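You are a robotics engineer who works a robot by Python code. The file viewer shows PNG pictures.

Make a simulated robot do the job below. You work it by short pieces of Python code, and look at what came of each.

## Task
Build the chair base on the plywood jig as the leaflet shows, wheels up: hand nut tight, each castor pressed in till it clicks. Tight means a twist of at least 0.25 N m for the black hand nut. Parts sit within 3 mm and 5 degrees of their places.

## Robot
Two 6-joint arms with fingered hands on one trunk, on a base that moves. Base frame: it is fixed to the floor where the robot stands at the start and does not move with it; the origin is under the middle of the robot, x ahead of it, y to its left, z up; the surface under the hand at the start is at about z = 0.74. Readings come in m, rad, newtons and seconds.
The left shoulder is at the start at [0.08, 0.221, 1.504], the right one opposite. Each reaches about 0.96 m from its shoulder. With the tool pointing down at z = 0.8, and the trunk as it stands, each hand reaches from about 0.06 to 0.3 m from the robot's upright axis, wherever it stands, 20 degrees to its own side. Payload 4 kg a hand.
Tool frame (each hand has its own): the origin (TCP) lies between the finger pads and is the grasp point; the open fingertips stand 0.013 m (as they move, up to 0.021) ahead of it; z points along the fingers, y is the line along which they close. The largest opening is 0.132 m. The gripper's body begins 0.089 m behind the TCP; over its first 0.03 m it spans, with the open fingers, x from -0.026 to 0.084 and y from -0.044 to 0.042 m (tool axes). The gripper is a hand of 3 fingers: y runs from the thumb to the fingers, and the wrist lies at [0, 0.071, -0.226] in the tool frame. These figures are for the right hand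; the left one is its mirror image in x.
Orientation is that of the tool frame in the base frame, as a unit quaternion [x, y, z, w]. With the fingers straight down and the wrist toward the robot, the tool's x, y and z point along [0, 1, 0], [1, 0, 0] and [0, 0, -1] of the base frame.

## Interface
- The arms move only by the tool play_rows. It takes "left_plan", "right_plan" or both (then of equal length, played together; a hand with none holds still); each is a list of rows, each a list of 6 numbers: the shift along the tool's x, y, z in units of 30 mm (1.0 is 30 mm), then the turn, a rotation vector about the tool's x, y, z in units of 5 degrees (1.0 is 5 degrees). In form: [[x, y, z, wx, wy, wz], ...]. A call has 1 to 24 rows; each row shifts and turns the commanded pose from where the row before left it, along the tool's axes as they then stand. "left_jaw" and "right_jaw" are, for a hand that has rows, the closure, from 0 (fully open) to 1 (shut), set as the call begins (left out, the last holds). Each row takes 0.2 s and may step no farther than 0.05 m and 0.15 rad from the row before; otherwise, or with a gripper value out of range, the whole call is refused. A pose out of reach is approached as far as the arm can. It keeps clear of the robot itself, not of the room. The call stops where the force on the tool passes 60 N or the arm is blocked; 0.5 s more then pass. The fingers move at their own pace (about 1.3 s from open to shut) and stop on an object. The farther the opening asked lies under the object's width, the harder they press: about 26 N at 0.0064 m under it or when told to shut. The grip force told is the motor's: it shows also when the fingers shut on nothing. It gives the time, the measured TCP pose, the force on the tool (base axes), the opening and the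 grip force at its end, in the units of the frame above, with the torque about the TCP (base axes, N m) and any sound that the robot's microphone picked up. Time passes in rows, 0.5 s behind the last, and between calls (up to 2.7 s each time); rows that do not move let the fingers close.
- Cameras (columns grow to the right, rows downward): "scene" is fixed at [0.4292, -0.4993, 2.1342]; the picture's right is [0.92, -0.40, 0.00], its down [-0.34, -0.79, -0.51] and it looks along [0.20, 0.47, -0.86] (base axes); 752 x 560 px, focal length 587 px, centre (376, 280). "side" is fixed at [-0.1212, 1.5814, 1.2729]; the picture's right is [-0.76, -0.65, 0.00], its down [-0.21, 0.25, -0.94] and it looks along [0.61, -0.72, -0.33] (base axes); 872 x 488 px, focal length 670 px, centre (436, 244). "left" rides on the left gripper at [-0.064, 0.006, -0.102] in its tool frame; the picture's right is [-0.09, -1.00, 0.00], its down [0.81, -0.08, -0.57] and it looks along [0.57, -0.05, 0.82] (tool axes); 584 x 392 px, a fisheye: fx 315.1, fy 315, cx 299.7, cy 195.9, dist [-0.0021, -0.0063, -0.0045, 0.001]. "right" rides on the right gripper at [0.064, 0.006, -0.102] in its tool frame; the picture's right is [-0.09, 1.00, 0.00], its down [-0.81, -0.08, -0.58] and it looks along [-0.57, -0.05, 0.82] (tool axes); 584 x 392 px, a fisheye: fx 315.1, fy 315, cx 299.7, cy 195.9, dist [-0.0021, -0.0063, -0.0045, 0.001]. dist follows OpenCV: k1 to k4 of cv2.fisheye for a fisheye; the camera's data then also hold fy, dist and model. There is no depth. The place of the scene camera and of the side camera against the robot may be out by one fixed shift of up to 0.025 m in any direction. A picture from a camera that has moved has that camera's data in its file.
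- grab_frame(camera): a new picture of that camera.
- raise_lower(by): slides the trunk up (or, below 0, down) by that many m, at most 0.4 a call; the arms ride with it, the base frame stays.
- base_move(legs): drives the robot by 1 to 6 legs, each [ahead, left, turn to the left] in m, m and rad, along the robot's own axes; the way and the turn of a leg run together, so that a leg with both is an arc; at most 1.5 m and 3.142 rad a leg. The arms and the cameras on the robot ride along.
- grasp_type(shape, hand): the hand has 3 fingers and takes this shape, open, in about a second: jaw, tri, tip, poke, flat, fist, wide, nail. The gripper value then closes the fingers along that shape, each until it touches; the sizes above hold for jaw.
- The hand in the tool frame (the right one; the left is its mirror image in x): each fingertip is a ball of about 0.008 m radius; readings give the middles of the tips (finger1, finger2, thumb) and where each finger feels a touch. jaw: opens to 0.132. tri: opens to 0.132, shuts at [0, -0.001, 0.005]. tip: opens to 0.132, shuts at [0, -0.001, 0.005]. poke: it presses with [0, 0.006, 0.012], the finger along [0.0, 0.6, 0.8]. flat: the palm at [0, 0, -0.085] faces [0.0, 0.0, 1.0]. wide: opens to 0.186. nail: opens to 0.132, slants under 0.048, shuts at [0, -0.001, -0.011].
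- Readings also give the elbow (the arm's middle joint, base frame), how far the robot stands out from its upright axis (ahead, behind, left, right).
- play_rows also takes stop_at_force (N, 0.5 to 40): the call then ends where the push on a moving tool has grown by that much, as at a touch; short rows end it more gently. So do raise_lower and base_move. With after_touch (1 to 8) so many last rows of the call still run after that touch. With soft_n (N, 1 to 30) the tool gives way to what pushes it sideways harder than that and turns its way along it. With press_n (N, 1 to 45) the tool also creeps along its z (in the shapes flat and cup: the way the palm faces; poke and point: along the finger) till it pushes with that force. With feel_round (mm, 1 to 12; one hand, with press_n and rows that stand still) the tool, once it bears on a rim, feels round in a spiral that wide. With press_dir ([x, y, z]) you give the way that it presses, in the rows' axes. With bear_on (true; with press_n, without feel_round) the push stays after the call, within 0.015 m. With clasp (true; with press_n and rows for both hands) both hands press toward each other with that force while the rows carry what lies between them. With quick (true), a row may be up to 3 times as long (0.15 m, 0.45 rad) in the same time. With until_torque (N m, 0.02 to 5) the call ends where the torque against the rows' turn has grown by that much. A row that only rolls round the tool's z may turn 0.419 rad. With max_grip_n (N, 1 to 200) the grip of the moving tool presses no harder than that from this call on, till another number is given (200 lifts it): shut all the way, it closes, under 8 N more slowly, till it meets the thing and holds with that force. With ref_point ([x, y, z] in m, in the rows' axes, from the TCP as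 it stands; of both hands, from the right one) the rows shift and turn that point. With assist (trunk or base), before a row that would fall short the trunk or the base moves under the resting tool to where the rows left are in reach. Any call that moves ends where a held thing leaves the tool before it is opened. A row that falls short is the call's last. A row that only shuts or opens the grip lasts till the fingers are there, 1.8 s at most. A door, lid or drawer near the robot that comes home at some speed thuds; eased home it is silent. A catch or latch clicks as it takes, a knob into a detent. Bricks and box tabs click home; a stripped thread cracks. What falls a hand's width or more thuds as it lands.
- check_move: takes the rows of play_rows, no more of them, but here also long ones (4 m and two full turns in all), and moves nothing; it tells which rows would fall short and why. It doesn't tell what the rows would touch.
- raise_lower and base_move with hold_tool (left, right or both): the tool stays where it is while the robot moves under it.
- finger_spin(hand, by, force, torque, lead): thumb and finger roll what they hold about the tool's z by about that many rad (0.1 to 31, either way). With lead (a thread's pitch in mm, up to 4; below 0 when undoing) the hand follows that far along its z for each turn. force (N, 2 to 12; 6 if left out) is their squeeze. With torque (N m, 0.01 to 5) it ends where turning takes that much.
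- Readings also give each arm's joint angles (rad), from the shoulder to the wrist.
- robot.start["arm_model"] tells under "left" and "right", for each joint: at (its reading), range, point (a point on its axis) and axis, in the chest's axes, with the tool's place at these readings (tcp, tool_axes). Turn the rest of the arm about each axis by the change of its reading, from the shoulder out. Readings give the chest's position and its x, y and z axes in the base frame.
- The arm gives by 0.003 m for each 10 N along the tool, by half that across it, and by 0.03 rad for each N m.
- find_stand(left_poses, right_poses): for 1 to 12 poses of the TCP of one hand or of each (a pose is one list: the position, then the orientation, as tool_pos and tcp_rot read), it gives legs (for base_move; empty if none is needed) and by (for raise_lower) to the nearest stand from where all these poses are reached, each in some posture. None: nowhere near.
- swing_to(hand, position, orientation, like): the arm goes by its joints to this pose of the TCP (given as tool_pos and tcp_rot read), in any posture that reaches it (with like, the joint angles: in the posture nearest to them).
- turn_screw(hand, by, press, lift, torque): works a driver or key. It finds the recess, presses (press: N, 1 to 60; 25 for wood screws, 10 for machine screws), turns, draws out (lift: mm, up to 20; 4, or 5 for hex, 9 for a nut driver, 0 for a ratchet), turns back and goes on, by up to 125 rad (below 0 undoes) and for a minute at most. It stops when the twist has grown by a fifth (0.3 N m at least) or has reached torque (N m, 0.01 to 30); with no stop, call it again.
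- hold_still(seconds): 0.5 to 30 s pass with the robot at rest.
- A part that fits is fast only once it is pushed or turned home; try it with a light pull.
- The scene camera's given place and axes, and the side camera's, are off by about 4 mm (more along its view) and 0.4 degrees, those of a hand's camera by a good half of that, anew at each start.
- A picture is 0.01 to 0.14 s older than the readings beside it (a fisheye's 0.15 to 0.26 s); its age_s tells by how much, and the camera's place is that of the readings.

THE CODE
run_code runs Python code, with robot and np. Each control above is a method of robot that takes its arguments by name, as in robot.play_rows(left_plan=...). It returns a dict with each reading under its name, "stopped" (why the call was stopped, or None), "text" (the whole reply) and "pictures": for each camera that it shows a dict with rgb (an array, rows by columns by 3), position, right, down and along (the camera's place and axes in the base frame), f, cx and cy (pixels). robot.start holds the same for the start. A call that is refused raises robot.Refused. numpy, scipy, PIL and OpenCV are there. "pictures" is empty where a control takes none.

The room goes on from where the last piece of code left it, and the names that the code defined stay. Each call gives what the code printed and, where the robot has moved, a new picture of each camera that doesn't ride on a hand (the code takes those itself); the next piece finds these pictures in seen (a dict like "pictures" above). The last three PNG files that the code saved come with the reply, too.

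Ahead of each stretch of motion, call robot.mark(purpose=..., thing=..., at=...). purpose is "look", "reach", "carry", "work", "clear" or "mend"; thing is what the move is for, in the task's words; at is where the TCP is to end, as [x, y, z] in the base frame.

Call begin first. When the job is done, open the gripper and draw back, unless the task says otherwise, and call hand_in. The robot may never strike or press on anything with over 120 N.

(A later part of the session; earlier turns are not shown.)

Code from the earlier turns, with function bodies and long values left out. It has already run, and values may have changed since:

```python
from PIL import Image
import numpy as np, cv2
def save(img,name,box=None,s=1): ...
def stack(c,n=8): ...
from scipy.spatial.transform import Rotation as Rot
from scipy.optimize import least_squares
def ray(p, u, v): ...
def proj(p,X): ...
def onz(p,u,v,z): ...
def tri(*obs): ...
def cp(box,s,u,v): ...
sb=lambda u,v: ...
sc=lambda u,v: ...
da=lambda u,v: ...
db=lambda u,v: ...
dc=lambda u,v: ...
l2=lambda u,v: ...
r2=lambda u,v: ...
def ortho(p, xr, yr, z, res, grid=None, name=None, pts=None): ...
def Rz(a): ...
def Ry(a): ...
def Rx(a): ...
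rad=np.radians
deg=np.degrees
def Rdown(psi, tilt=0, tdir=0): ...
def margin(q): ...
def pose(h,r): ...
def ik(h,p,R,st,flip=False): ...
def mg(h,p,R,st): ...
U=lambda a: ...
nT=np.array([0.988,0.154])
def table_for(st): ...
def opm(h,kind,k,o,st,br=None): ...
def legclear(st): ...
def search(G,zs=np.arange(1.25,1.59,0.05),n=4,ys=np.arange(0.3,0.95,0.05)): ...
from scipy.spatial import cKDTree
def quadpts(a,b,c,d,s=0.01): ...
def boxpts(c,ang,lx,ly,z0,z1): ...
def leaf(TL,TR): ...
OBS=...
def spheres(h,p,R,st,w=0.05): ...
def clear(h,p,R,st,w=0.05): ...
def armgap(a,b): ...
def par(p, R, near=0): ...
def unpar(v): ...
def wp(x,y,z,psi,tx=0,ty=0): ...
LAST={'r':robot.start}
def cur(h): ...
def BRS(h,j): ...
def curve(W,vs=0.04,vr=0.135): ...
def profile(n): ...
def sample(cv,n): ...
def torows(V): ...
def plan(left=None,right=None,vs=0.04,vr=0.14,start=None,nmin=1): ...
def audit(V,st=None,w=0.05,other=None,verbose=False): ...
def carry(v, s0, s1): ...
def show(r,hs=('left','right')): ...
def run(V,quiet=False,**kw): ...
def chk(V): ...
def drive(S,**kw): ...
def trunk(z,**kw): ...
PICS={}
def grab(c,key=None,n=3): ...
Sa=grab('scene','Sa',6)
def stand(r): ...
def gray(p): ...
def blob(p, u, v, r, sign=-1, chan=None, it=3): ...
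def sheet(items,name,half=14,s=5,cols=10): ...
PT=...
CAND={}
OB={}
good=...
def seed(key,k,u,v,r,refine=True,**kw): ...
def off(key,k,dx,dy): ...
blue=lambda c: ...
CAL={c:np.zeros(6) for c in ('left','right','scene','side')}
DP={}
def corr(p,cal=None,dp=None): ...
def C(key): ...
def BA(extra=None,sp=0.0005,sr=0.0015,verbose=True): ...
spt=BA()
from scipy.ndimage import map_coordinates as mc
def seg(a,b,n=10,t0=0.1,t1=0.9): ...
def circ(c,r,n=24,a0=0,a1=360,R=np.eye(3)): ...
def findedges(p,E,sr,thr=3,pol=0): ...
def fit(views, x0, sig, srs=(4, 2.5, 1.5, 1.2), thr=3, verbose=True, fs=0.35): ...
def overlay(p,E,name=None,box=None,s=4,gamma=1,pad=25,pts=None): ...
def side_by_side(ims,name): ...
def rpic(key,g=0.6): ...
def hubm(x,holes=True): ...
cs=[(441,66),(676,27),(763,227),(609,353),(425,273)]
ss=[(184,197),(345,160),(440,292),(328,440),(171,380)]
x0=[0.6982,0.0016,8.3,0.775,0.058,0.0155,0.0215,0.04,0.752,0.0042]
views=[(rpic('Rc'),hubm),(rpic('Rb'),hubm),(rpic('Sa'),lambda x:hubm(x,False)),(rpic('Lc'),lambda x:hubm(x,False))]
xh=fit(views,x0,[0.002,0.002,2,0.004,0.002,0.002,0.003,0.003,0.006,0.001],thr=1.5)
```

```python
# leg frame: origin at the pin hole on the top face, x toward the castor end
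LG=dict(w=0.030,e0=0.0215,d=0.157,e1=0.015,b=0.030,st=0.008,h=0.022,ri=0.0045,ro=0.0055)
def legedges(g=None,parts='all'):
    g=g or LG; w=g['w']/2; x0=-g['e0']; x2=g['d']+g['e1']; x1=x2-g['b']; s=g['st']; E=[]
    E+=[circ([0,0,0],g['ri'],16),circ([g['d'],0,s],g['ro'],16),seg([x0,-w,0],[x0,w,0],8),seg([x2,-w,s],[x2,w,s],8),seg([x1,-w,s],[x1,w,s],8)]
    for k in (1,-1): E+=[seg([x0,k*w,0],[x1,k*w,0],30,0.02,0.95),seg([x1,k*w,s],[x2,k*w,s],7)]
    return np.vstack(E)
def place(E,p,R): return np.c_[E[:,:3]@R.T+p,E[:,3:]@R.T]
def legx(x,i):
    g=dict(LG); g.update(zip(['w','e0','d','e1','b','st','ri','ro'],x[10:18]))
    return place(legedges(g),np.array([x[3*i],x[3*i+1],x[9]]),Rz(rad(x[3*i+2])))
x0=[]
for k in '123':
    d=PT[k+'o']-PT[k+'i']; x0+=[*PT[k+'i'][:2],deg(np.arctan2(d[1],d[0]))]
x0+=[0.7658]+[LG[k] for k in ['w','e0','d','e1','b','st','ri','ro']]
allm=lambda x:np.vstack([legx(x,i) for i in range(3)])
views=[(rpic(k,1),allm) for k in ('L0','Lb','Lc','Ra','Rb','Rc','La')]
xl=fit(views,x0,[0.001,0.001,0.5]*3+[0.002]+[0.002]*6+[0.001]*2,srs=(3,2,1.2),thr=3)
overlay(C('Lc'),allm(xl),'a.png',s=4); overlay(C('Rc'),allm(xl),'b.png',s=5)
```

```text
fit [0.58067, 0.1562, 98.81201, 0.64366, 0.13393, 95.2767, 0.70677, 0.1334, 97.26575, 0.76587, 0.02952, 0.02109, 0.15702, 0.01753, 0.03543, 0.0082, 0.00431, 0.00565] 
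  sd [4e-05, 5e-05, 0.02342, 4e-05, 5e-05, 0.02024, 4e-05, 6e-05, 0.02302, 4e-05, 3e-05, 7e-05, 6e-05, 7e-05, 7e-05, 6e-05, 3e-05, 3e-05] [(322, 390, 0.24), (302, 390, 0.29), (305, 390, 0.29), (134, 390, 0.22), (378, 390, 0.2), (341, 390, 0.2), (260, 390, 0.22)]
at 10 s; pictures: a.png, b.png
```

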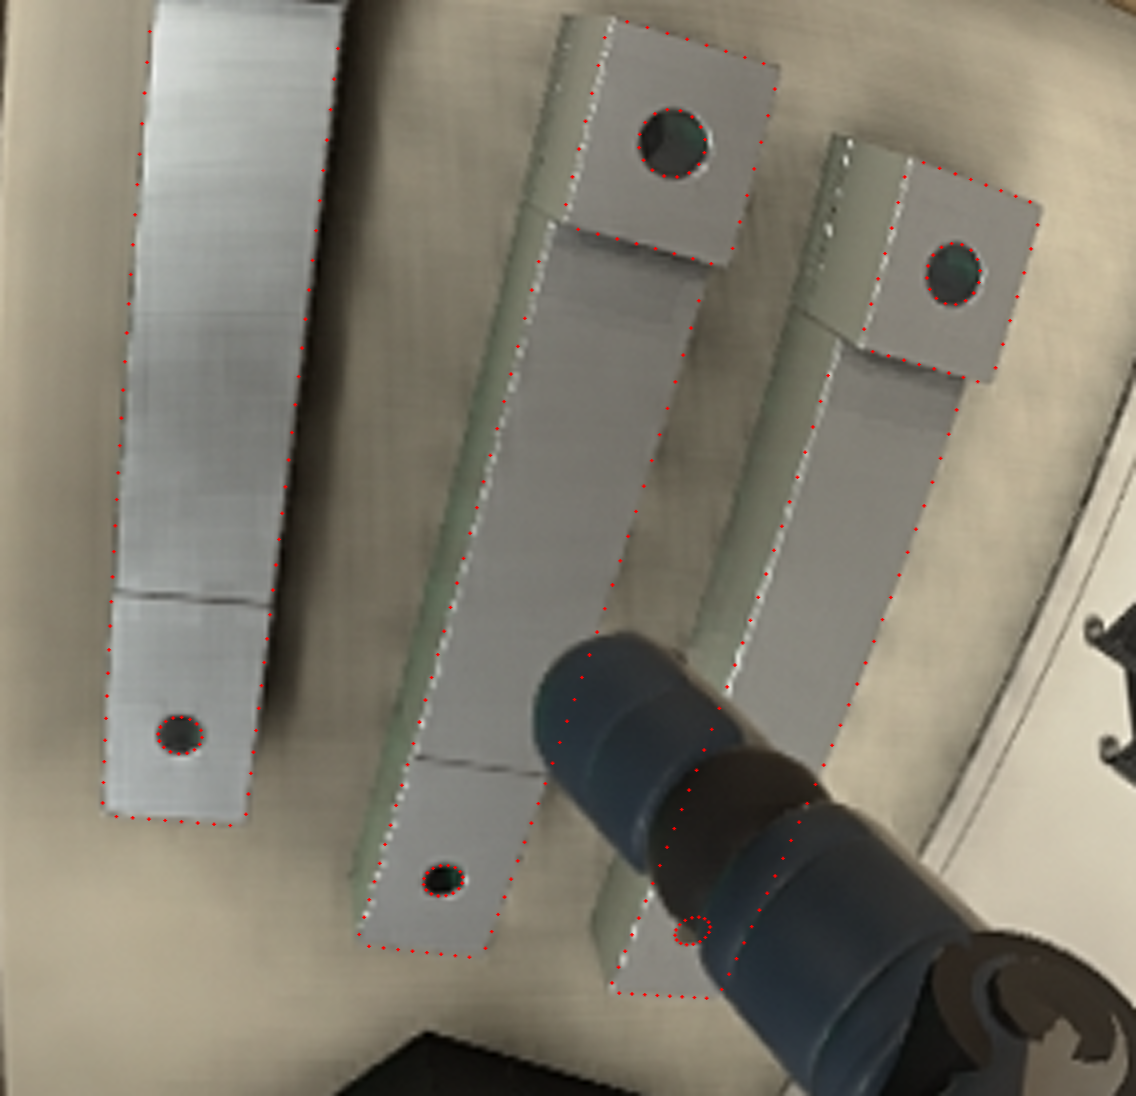

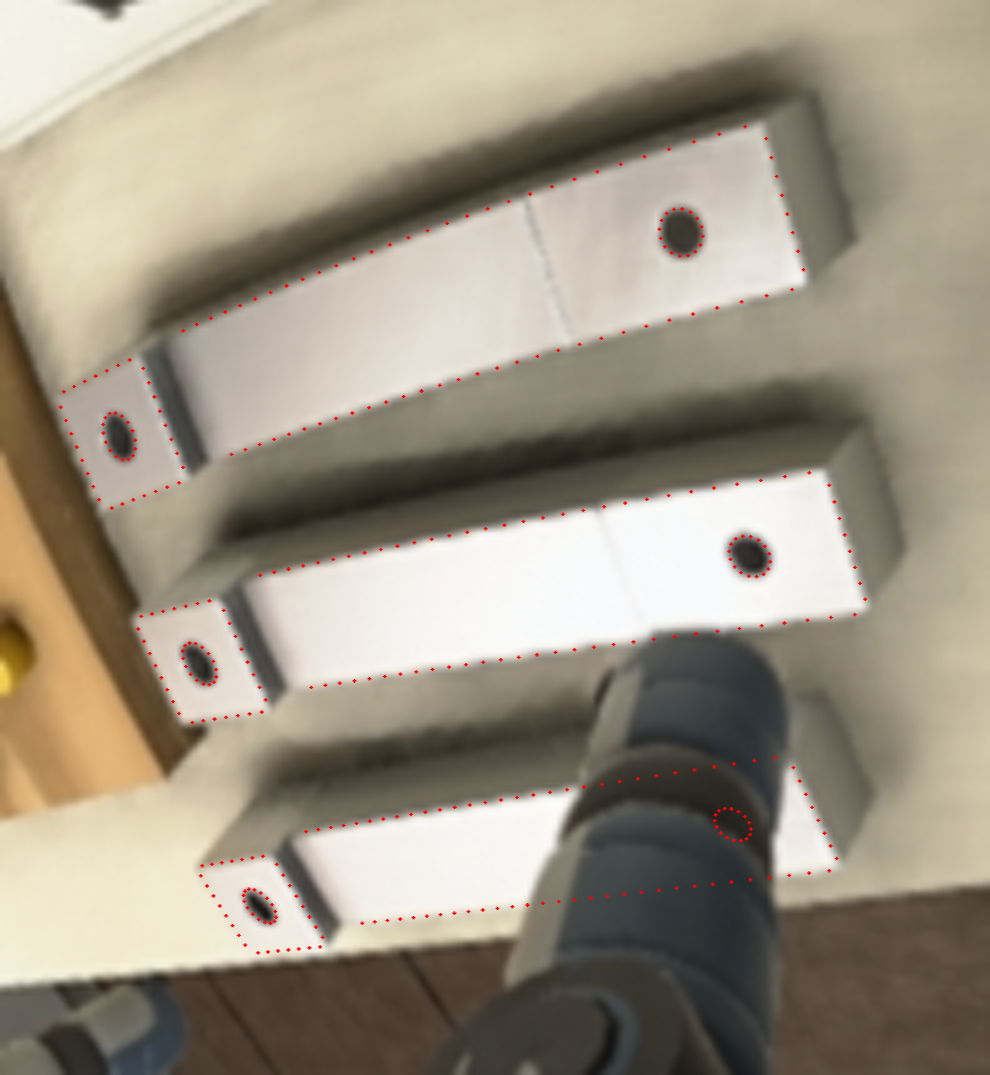

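```python
LG.update(w=0.0298,e0=0.021,d=0.157,e1=0.0178,b=0.0357,st=0.008,ri=0.0044,ro=0.0057)
LEG={k:(np.array(xl[3*i:3*i+2]),xl[3*i+2]) for i,k in enumerate('123')}; ZL=0.7659
jaw=lambda w:float(np.clip(1-w/0.131,0,1))
c,a=LEG['1']; g=c+0.080*U(a); gL=wp(*g,0.7612,a+90)
g=xh[:2]+0.022*U(xh[2]+36-144); gR=wp(*g,0.775,xh[2]+36-144)
up=lambda v,dz:np.array(v,float)+[0,0,dz,0,0,0]
V=plan(left=[up(gL,0.05),gL],right=[up(gR,0.06),gR],vs=0.02,vr=0.07); audit(V,w=0.11)
robot.mark(purpose='reach',thing='hub and first leg',at=gR[:3].tolist())
r=run(V,left_jaw=jaw(0.048),right_jaw=jaw(0.108)); print(gL,gR); print(r['left_fingertips'],r['right_fingertips'])
grab('left','Ld');grab('right','Rd')
overlay(C('Ld'),legx(xl,0),'l.png',box=(0,0,584,392),s=2); overlay(C('Rd'),hubm(xh),'r.png',box=(0,0,584,392),s=2,gamma=0.7)
```

```text
left: 10 rows, joint margin 0.28 (row 0, joint 5), max step 0.05, clear 0.119 leafD (row 10), end q [ 0.5  -0.23  1.67  0.37 -0.82  2.55]
right: 10 rows, joint margin 0.62 (row 0, joint 4), max step 0.07, clear 0.077 leafD (row 10), end q [-0.55  0.31  1.09  0.59 -0.95  2.13]
   arm gap 0.143 (row 0)
left [  0.5691   0.2352   0.7611 188.9217  -0.1616  -0.0126] F [-0.8, 0.4, 0.4] T [0.01, 0.06, -0.01] w 0.0489 g 0.0
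right [  0.6962  -0.02     0.7735 -99.87    -0.1043   0.1241] F [-0.9, 0.0, 0.0] T [-0.02, 0.0, -0.03] w 0.1082 g 0.1
  stand [ 0.1965 -0.1586  0.0799  1.4501] t 13.0 ["left joints allow a turn about the tool's z of: [2.094, -0.175]", "right joints allow a turn about the tool's z of: [0.524, -1.222]"]
[  0.5684   0.2353   0.7612 188.812    0.       0.    ] [  0.6949  -0.0203   0.775  -99.7045   0.       0.    ]
[[-0.012, 0.0326, 0.0053], [0.0124, 0.0323, 0.0047], [-0.0008, -0.0332, 0.0036]] [[0.012, 0.0617, 0.005], [-0.0122, 0.0622, 0.0053], [-0.0008, -0.063, 0.0041]]
at 13 s; pictures: scene, side, l.png, r.png
```

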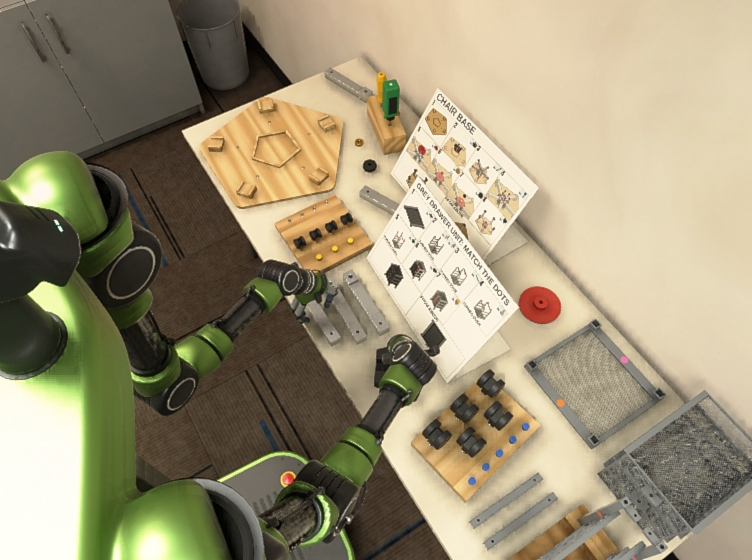

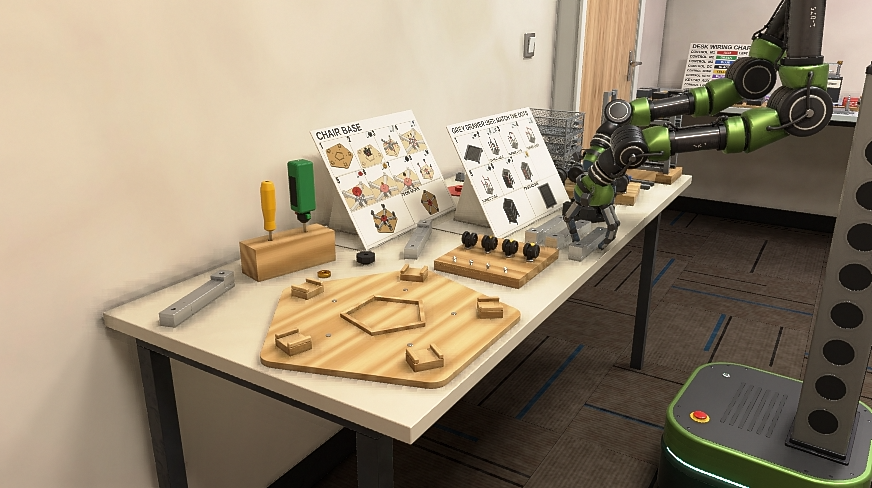

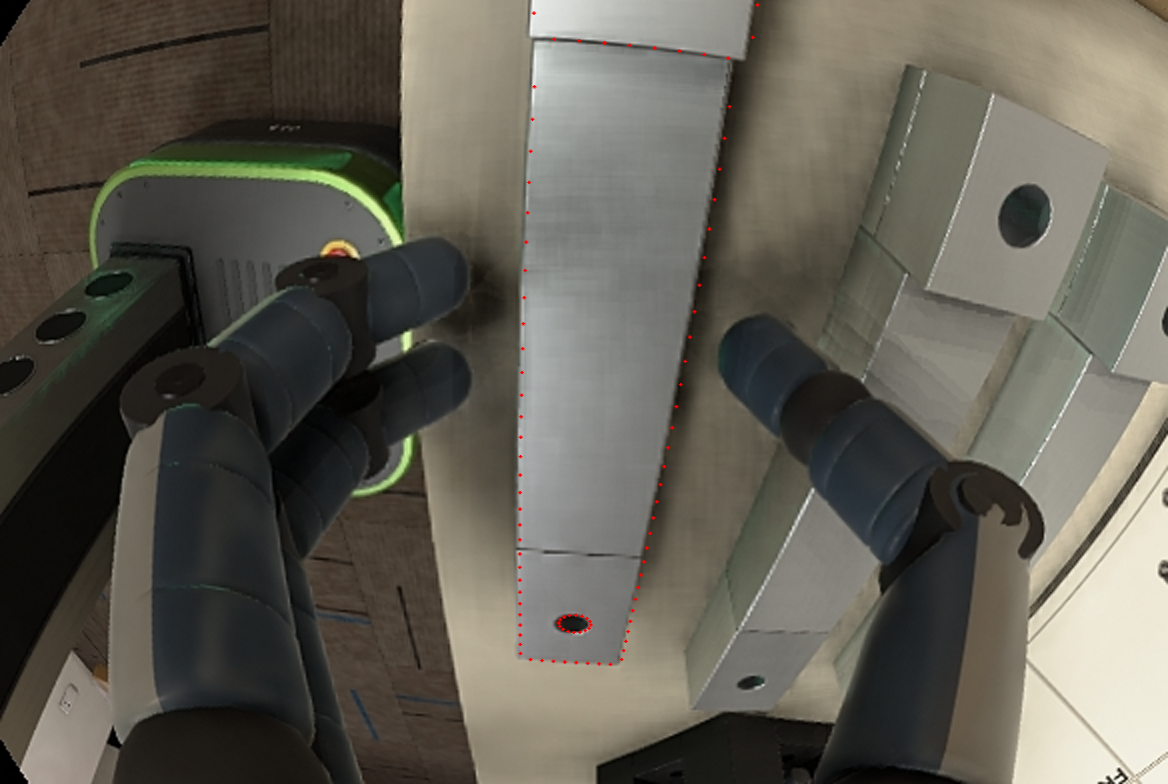

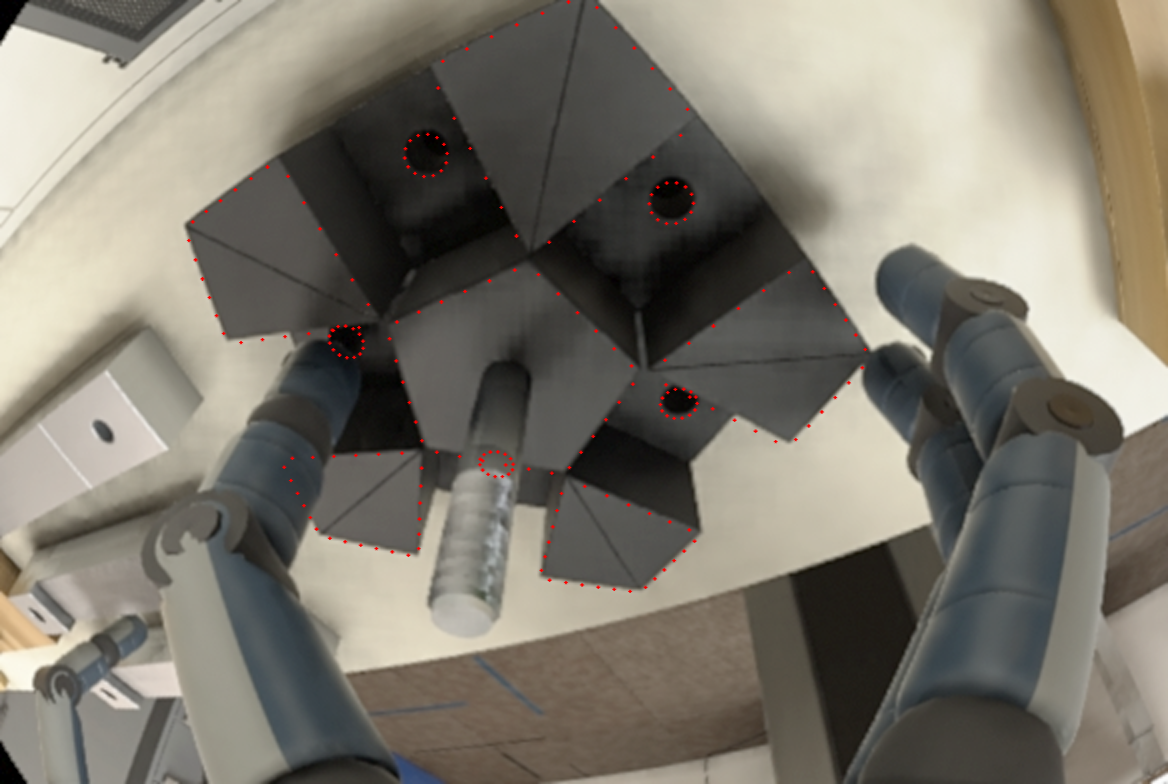

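```python
Z6=[0,0,0,0,0,0]
def grip(left=None,right=None,n=1,**kw):
    a={}
    if left is not None: a.update(left_plan=[Z6]*n,left_jaw=left)
    if right is not None: a.update(right_plan=[Z6]*n,right_jaw=right)
    r=robot.play_rows(**a,**kw); LAST['r']=r; hs=[h for h,v in (('left',left),('right',right)) if v is not None]; show(r,hs)
    for h in hs: print('  tips',r[h+'_fingertips'])
    return r
r=grip(1,1); print(r['text'])
```

```text
left [  0.5686   0.2355   0.7607 188.9217  -0.1616  -0.0126] F [-0.3, 0.4, 0.3] T [0.0, -0.03, 0.0] w 0.0272 g 26.0
right [  0.6962  -0.02     0.7731 -99.7558  -0.2382  -0.0947] F [-0.3, -0.2, 0.4] T [-0.08, -0.01, 0.0] w 0.0782 g 26.2
  stand [ 0.1968 -0.1584  0.08    1.4501] t 14.8 ["left joints allow a turn about the tool's z of: [2.094, -0.175]", "right joints allow a turn about the tool's z of: [0.524, -1.222]", 'left_touch: [[-0.012, 0.0147, 0.0041], [0.0114, 0.0153, 0.0055], [-0.0003, -0.0153, 0.0023]]', 'right_touch: [[0.0087, 0.0445, 0.0054], [-0.0099, 0.0435, 0.0052], [-0.0006, -0.0415, 0.0043]]']
  tips [[-0.0122, 0.0205, 0.0049], [0.0118, 0.0198, 0.0046], [0.0001, -0.021, 0.0032]]
  tips [[0.0116, 0.0488, 0.0051], [-0.0122, 0.0476, 0.0047], [-0.0003, -0.0482, 0.0036]]
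clock: 14.8
left_tool_pos: [0.5686, 0.2355, 0.7607]
left_tcp_rot: [0.76, -0.65, -0.001, 0.001]
left_force: [-0.3, 0.4, 0.3]
left_mean force: [0.1, 0.05, 0.07]
left_torque: [0.0, -0.03, 0.0]
left_gripper_width: 0.0272
left_grip_force: 26.0
left_shape: jaw
left_fingertips: [[-0.0122, 0.0205, 0.0049], [0.0118, 0.0198, 0.0046], [0.0001, -0.021, 0.0032]]
left_touch: [[-0.012, 0.0147, 0.0041], [0.0114, 0.0153, 0.0055], [-0.0003, -0.0153, 0.0023]]
left_joint angles: [0.506, -0.227, 0.0, 1.651, 0.379, -0.812, 2.534]
left_elbow: [0.22, 0.0402, 1.0753]
right_tool_pos: [0.6962, -0.02, 0.7731]
right_tcp_rot: [0.996, -0.085, -0.002, 0.001]
right_force: [-0.3, -0.2, 0.4]
right_mean force: [0.08, -0.19, -0.08]
right_torque: [-0.08, -0.01, 0.0]
right_gripper_width: 0.0782
right_grip_force: 26.2
right_shape: jaw
right_fingertips: [[0.0116, 0.0488, 0.0051], [-0.0122, 0.0476, 0.0047], [-0.0003, -0.0482, 0.0036]]
right_touch: [[0.0087, 0.0445, 0.0054], [-0.0099, 0.0435, 0.0052], [-0.0006, -0.0415, 0.0043]]
right_joint angles: [-0.552, 0.316, 0.0, 1.058, 0.597, -0.923, 2.115]
right_elbow: [0.4178, -0.2842, 1.1022]
left joints allow a turn about the tool's z of: [2.094, -0.175]
right joints allow a turn about the tool's z of: [0.524, -1.222]
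trunk travel left (down, up): [-0.702, 0.138]
robot x, y, heading: [0.198, -0.1568, 0.078]
stands out: [0.595, 0.29, 0.454, 0.318]
chest position: [0.2008, -0.1581, 1.4501]
chest axes: [[0.9968, 0.0799, -0.0019], [-0.0799, 0.9968, -0.001], [0.0018, 0.0011, 1.0]]
at 15 s; pictures: scene, side
```

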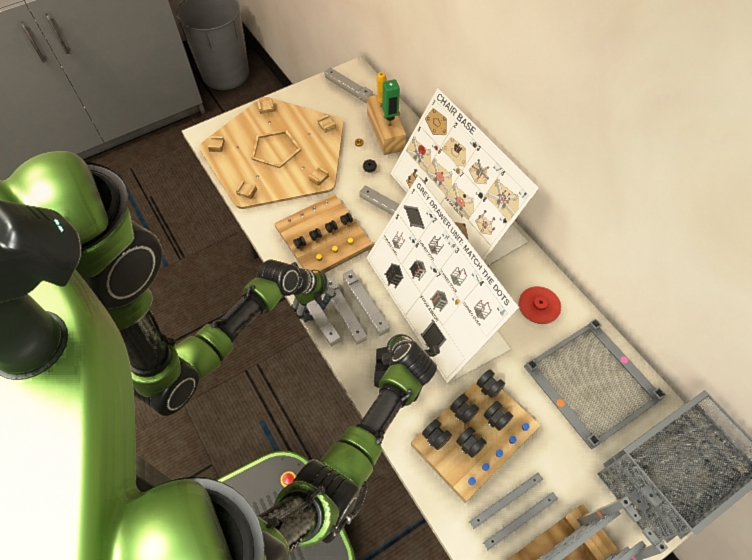

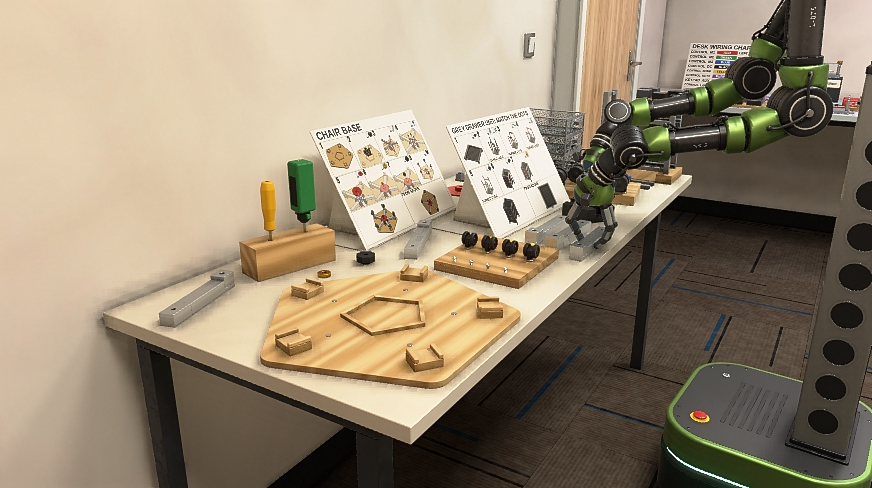

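```python
Sc=C('S0'); Dc=C('D0'); Sa_=C('Sa')
J=np.mean([PT['s%d'%i][:2] for i in range(5)],0); print('J',J,[round(float((deg(np.arctan2(*(PT['s%d'%i][:2]-J)[::-1]))-72*i)%360),2) for i in range(5)])
T2=lambda a,b:tri((Sc,)+a[1:],(Dc,)+b[1:])
Ai=T2(sb(725,145),dc(150,536))[0]; Ao=T2(sb(881,231),dc(368,373))[0]; print('A',Ai,Ao)
Bi=onz(Dc,*dc(1225,250)[1:],ZL); Bo=onz(Dc,*dc(1280,144)[1:],ZL+0.008); print('B',Bi,Bo,np.linalg.norm(Bo-Bi))
print('nut',T2(sb(899,558),da(567,65)),'washer',T2(sb(851,457),da(379,145)))
LEG['A']=(Ai[:2],deg(np.arctan2(*(Ao-Ai)[1::-1]))); LEG['B']=(Bi[:2],deg(np.arctan2(*(Bo-Bi)[1::-1])))
legs={k:(c+0.08*U(a),a) for k,(c,a) in LEG.items()}; print(legs)
for k in OBS: OBS[k]=OBS[k]+[-0.001,0.007,-0.003]
TREES={k:cKDTree(v) for k,v in OBS.items()}
def posem(h,v,st,br):
    p,R=unpar(v); s=ik(h,p,R,st)
    if s is None or np.sign(s[0][5])*(1 if h=='left' else -1)!=br: return -1
    return mg(h,p,R,st)
def searchP(G,es=(0.22,0.26,0.30,0.34,0.38),ys=np.arange(0.3,0.95,0.05),hds=(-0.4,-0.2,0,0.155,0.35,0.55),zs=np.arange(1.25,1.59,0.05),n=5):
    res=[]
    for e in es:
      for y in ys:
        x=(0.552-e-0.154*y)/0.988
        for hd in hds:
          if legclear(np.array([x,y,hd]))<0.02: continue
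          for z in zs:
            st=(x,y,hd,z); ms=[]
            for h,v,br in G:
                ms.append(posem(h,v,st,br))
                if ms[-1]<0: break
            res.append((min(ms),e,np.array(st),np.array(ms)))
    res.sort(key=lambda t:-t[0])
    for t in res[:n]: print(round(t[0],2),t[1],t[2].round(3),t[3].round(2))
pk=lambda k,o,z:wp(*legs[k][0],z,legs[k][1]+o)
sl=lambda a,o,z,r=0.123:wp(*(J+r*U(a)),z,a+o)
hubT=lambda z:wp(*(J+0.022*U(-99.3)),z,-99.3)
G=[('right',hubT(0.787),-1),('right',hubT(0.88),-1),('left',sl(80.7,90,0.785),1),('left',sl(80.7,90,0.87,0.22),1)]
G+=[('right',pk(k,90,z),-1) for k in '23' for z in (0.761,0.85)]+[('right',sl(a,90,z),-1) for a in (224.7,152.7) for z in (0.785,0.85)]
searchP(G)
```

```text
J [0.6495 0.8254] [8.63, 8.77, 8.95, 8.61, 8.9]
A [0.9329 1.072  0.7718] [1.0014 0.9301 0.7796]
B [0.85   0.5392 0.7659] [0.9297 0.4076 0.7739] 0.15403700529892791
nut (array([0.8931, 0.6437, 0.7646]), array([0.0015, 0.0015])) washer (array([0.9034, 0.7538, 0.7532]), array([0.0008, 0.0008]))
{'1': (array([0.5684, 0.2353]), np.float64(98.81200607149178)), '2': (array([0.6363, 0.2136]), np.float64(95.27670481177725)), '3': (array([0.6967, 0.2128]), np.float64(97.26575093328232)), 'A': (array([0.9677, 1.    ]), np.float64(-64.2277995273794)), 'B': (array([0.8915, 0.4707]), np.float64(-58.82373754412667))}
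0.2 0.26 [ 0.186  0.7   -0.4    1.45 ] [0.36 0.59 0.5  0.65 0.5  0.63 0.31 0.56 0.36 0.2  0.27 0.21]
0.2 0.3 [ 0.146  0.7   -0.2    1.45 ] [0.39 0.6  0.3  0.48 0.51 0.64 0.33 0.57 0.36 0.2  0.26 0.2 ]
0.18 0.34 [0.105 0.7   0.    1.45 ] [0.42 0.63 0.21 0.38 0.5  0.66 0.32 0.57 0.33 0.18 0.26 0.2 ]
0.17 0.34 [0.105 0.7   0.155 1.5  ] [0.39 0.63 0.23 0.4  0.4  0.64 0.17 0.51 0.44 0.27 0.27 0.2 ]
0.17 0.3 [ 0.154  0.65  -0.4    1.4  ] [0.27 0.5  0.55 0.6  0.56 0.44 0.44 0.46 0.34 0.18 0.22 0.17]
at 15 s; pictures: none, as the robot has not moved
```

```python
def arcstands(s0,s1,n=12):
    d=Rz(-s0[2])[:2,:2]@(np.array(s1[:2])-s0[:2]); th=s1[2]-s0[2]+1e-9
    A=lambda t:np.array([[np.sin(t),-(1-np.cos(t))],[1-np.cos(t),np.sin(t)]])/th
    v=np.linalg.solve(A(th),d)
    return [np.array([*(s0[:2]+Rz(s0[2])[:2,:2]@A(th*t)@v),s0[2]+th*t,s0[3]]) for t in np.linspace(0,1,n)]
def auditdrive(s0,s1,hv,load=0.0):
    for h,v in hv.items():
        o=[]
        for s in arcstands(s0,s1):
            x=carry(v,s0,s); c=clear(h,*unpar(x),s); o.append((c[0],c[1],min(t.query(x[:3]-[0,0,0.02])[0] for t in TREES.values())))
        print(h,'drive clear',min(o)[:2],'tcp to obstacles',round(min(a[2] for a in o),3))
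    print('  base to table leg',round(min(legclear(s) for s in arcstands(s0,s1)),3),'edge',round(min(0.553-nT@s[:2] for s in arcstands(s0,s1)),3))
S2=np.array([0.146,0.70,-0.2,1.45]); s=stand(LAST['r'])
eR=carry(hubT(0.885),S2,s); eL=carry(sl(80.7,90,0.87,0.235),S2,s); print(eR,eL)
V=plan(left=[up(cur('left'),0.05),eL],right=[up(cur('right'),0.055),eR],vs=0.03,vr=0.1); audit(V); auditdrive(s,S2,{'left':eL,'right':eR})
print(V['left'].round(3)[:,:4],V['right'].round(3)[:,:4])
```

```text
[  0.6486   0.0793   0.8851 -83.258    0.       0.    ] [  0.6184   0.3346   0.8701 186.742    0.       0.    ]
left: 9 rows, joint margin 0.38 (row 3, joint 5), max step 0.08, clear 0.142 leafD (row 9), end q [ 0.65  0.01  1.74  0.41 -1.19  2.49]
right: 9 rows, joint margin 0.74 (row 5, joint 5), max step 0.09, clear 0.077 leafD (row 0), end q [-0.73  0.4   1.27  0.55 -1.24  2.19]
   arm gap 0.153 (row 9)
left drive clear (np.float64(0.14174320917945368), 'leafD') tcp to obstacles 0.172
right drive clear (np.float64(0.15780671136170585), 'leafD') tcp to obstacles 0.174
  base to table leg 0.028 edge 0.301
[[  0.569   0.236   0.761 188.922]
 [  0.569   0.236   0.77  188.922]
 [  0.569   0.236   0.789 188.922]
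 [  0.569   0.236   0.815 188.916]
 [  0.574   0.247   0.836 188.665]
 [  0.584   0.266   0.851 188.25 ]
 [  0.595   0.287   0.861 187.783]
 [  0.606   0.31    0.867 187.293]
 [  0.614   0.327   0.869 186.918]
 [  0.618   0.335   0.87  186.742]] [[  0.696  -0.02    0.773 -99.756]
 [  0.696  -0.02    0.782 -99.756]
 [  0.696  -0.02    0.802 -99.756]
 [  0.696  -0.02    0.828 -99.756]
 [  0.691  -0.01    0.851 -98.108]
 [  0.682   0.009   0.866 -94.93 ]
 [  0.672   0.031   0.876 -91.317]
 [  0.661   0.054   0.882 -87.524]
 [  0.653   0.071   0.884 -84.621]
 [  0.649   0.079   0.885 -83.258]]
at 15 s; pictures: none, as the robot has not moved
```

```python
grab('left','Le');grab('right','Re')
robot.mark(purpose='carry',thing='hub and first leg',at=hubT(0.787)[:3].tolist())
r=run(V)
grab('left','Lf');grab('right','Rf')
side_by_side([PICS['Le']['rgb'],PICS['Lf']['rgb']],'l.png'); side_by_side([PICS['Re']['rgb'],PICS['Rf']['rgb']],'r.png')
```

```text
left [  0.6189   0.3333   0.8692 186.809   -0.1714   0.1521] F [0.7, -0.6, -2.1] T [0.03, 0.0, 0.03] w 0.0269 g 26.1
right [  0.6477   0.0795   0.8864 -83.2334  -0.0135   0.2288] F [-0.3, -0.3, -2.9] T [-0.04, -0.03, -0.01] w 0.0782 g 25.6
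  stand [ 0.197  -0.1575  0.0799  1.4491] t 17.4 ["left joints allow a turn about the tool's z of: [1.396, -0.349]", "right joints allow a turn about the tool's z of: [0.524, -1.92]", 'left_touch: [[-0.0119, 0.0141, 0.0049], [0.0118, 0.0151, 0.0044], [-0.0004, -0.0146, 0.0031]]', 'right_touch: [[0.009, 0.045, 0.0042], [-0.0082, 0.0434, 0.0049], [-0.0002, -0.0419, 0.0037]]']
at 17 s; pictures: scene, side, l.png, r.png
```

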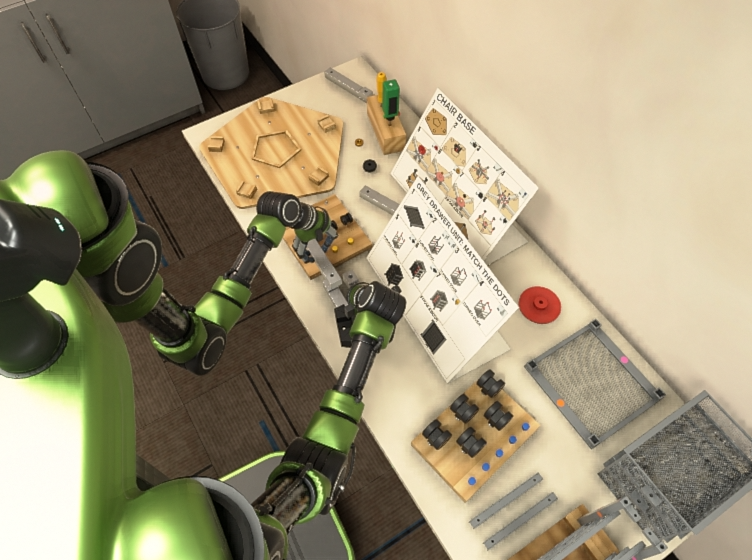

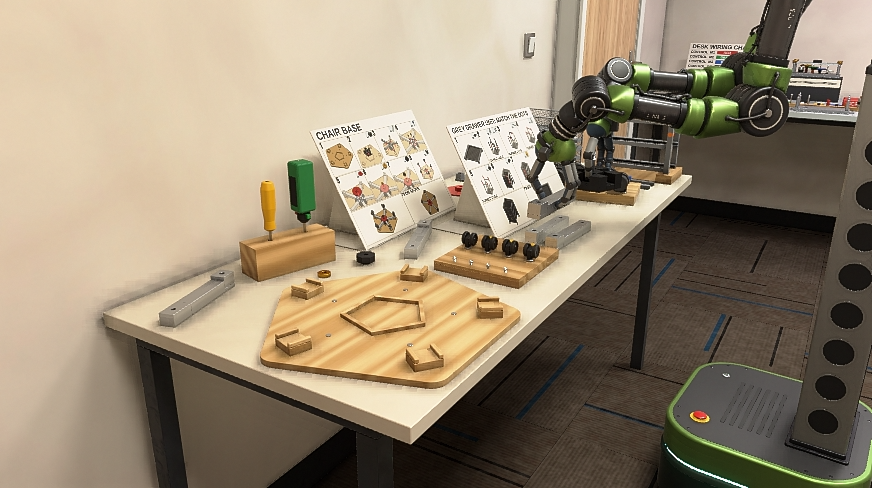

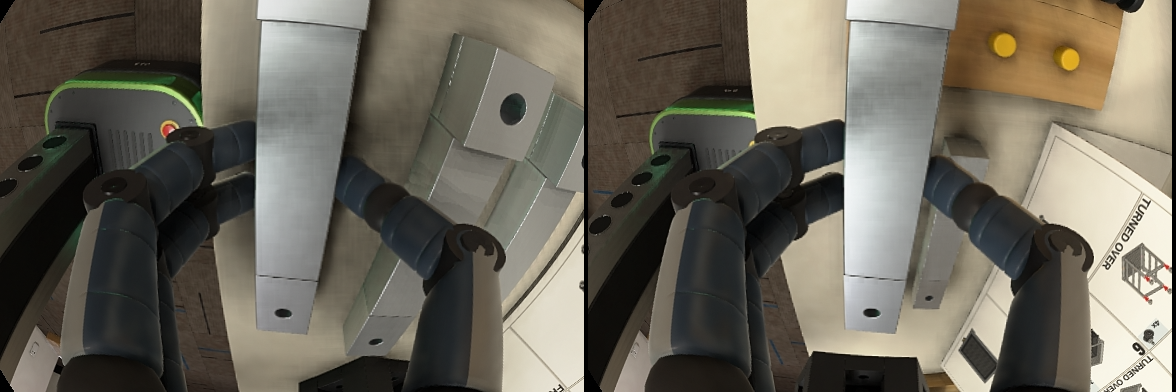

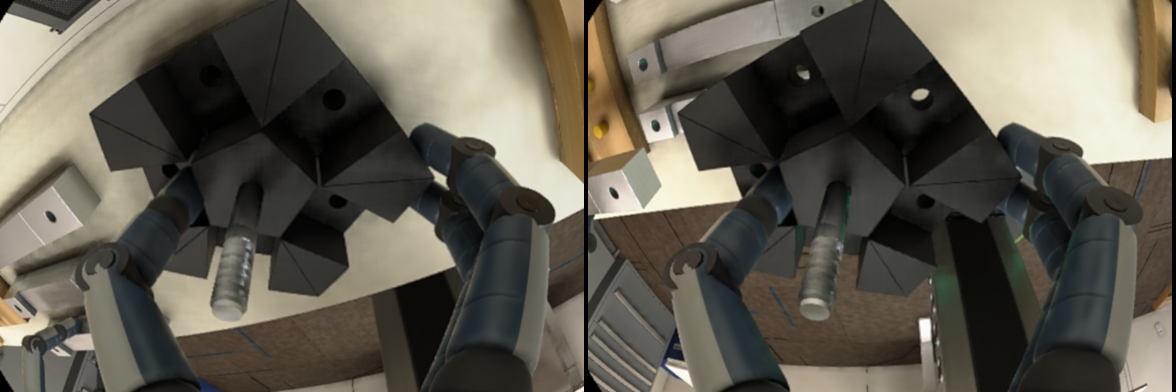

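```python
r=drive(S2)
grab('left','Lg');grab('right','Rg'); grab('scene','Sg'); grab('side','Dg')
save(PICS['Lg']['rgb'],'l.png',s=2);save(PICS['Rg']['rgb'],'r.png',s=2)
```

```text
left [  0.6898   1.0797   0.8702 171.0783   0.0252   0.3231] F [-0.4, 0.6, -2.2] T [-0.01, -0.01, -0.01] w 0.0269 g 26.0
right [  0.6484   0.8262   0.8875 -99.1753   0.0183   0.2284] F [-0.3, 0.9, -3.4] T [-0.12, 0.02, -0.02] w 0.0782 g 25.6
  stand [ 0.1502  0.7228 -0.1974  1.4504] t 22.6 ['left_touch: [[-0.012, 0.0142, 0.0058], [0.0104, 0.0141, 0.0045], [0.0003, -0.016, 0.0032]]', 'right_touch: [[0.0083, 0.0456, 0.0047], [-0.0098, 0.0433, 0.0047], [-0.0003, -0.0419, 0.0043]]']
at 23 s; pictures: scene, side, l.png, r.png
```

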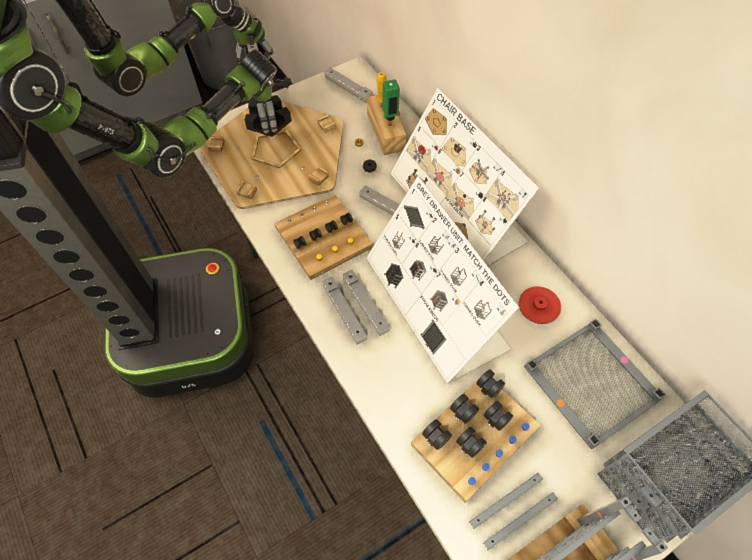

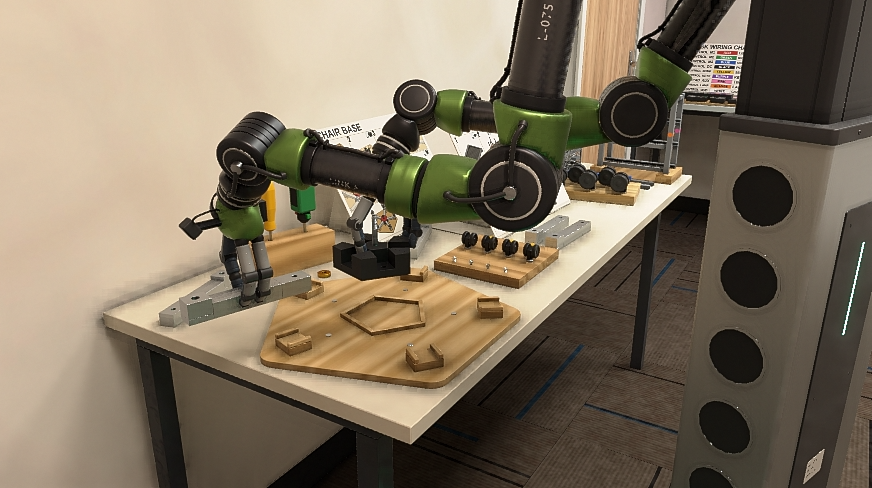

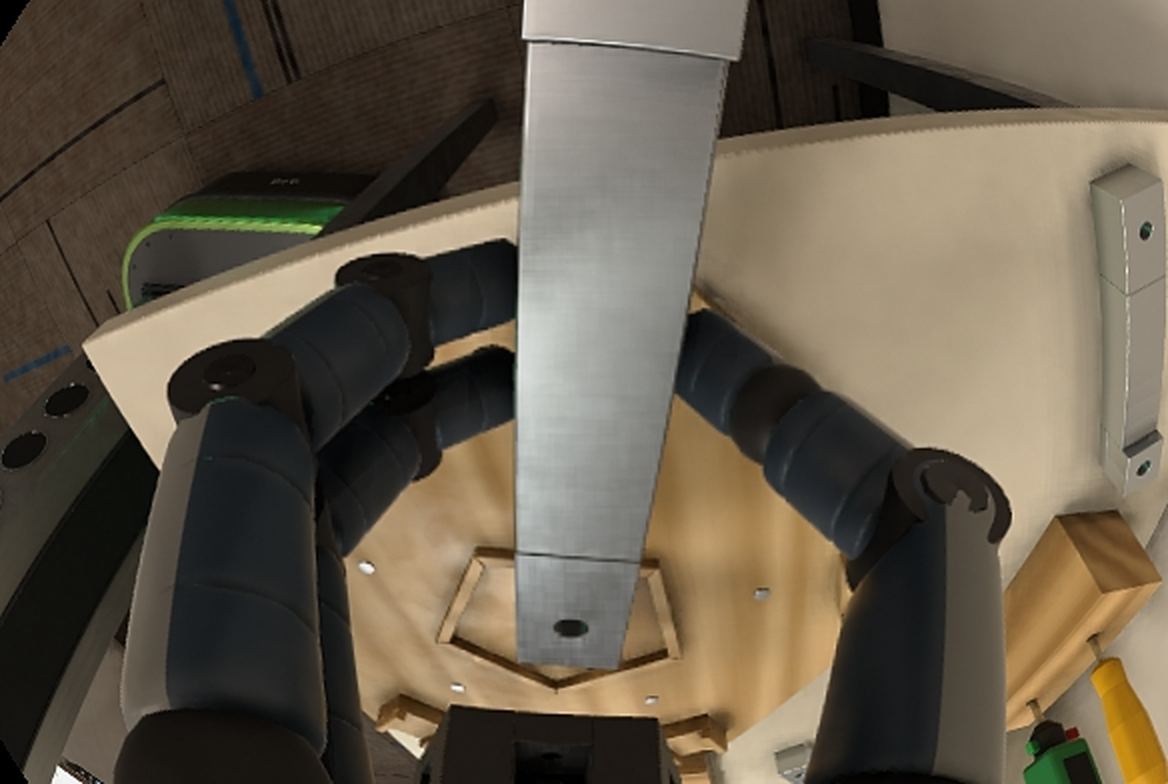

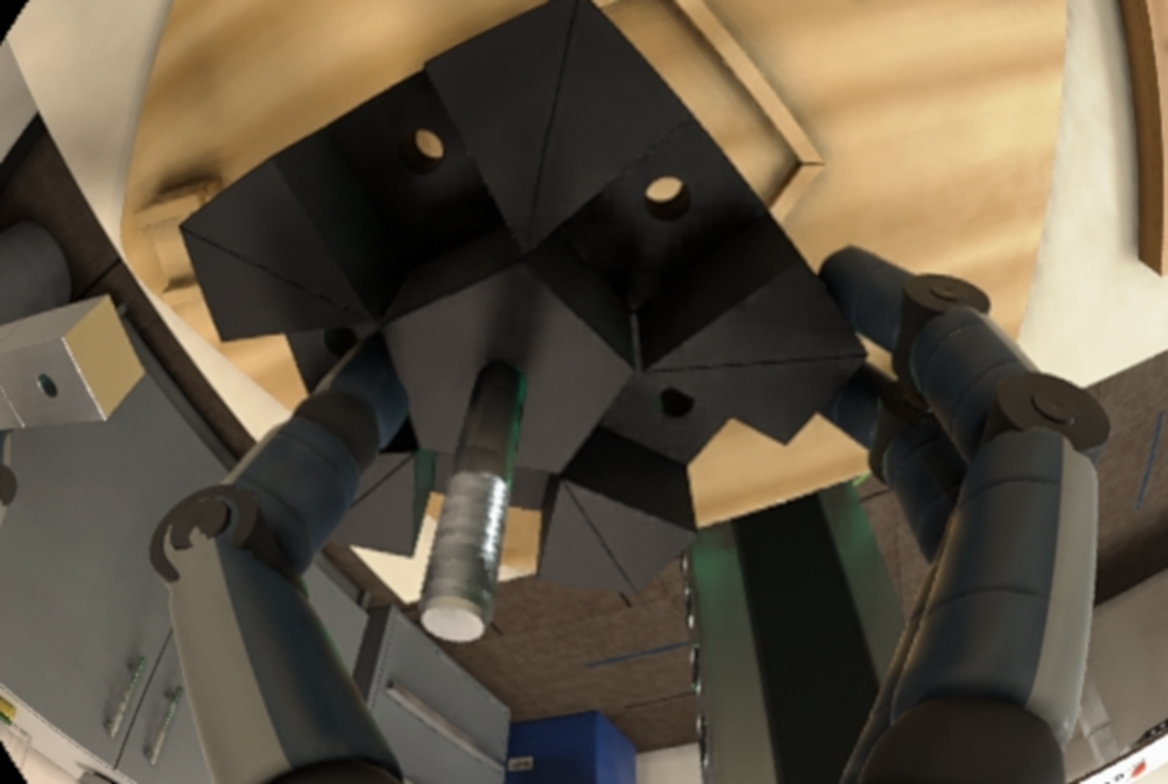

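```python
def framem(x,which=range(5),parts=('ti','to')):
    cx,cy,a,zt,ai,ao,zj=x[:7]; E=[]; t=np.tan(rad(36))
    for i in which:
        u=np.r_[U(a+72*i),0]; v=np.r_[U(a+72*i+90),0]
        for n,ap,z in (('ti',ai,zt),('to',ao,zt),('bi',ai,zj),('bo',ao,zj)):
            if n in parts: c=np.array([cx,cy,z]); E.append(seg(c+ap*u-ap*t*v,c+ap*u+ap*t*v,16,0.04,0.96))
    return np.vstack(E)
xj=[*J,8.75,0.7655,0.0595,0.0645,0.7575]
scr=[[*(J+0.1202*U(8.75+72*i)),0.7578] for i in range(5)]
overlay(C('Lg'),framem(xj),'l.png',box=(160,250,410,392),s=6,pts=scr)
overlay(C('Rg'),framem(xj),'r.png',box=(260,0,440,130),s=6,pts=scr)
side_by_side([overlay(Dc,framem(xj),s=7,pts=scr,pad=10),overlay(Sc,framem(xj),s=8,pts=scr,pad=15)],'a.png')
```

```text
at 23 s; pictures: l.png, r.png, a.png
```

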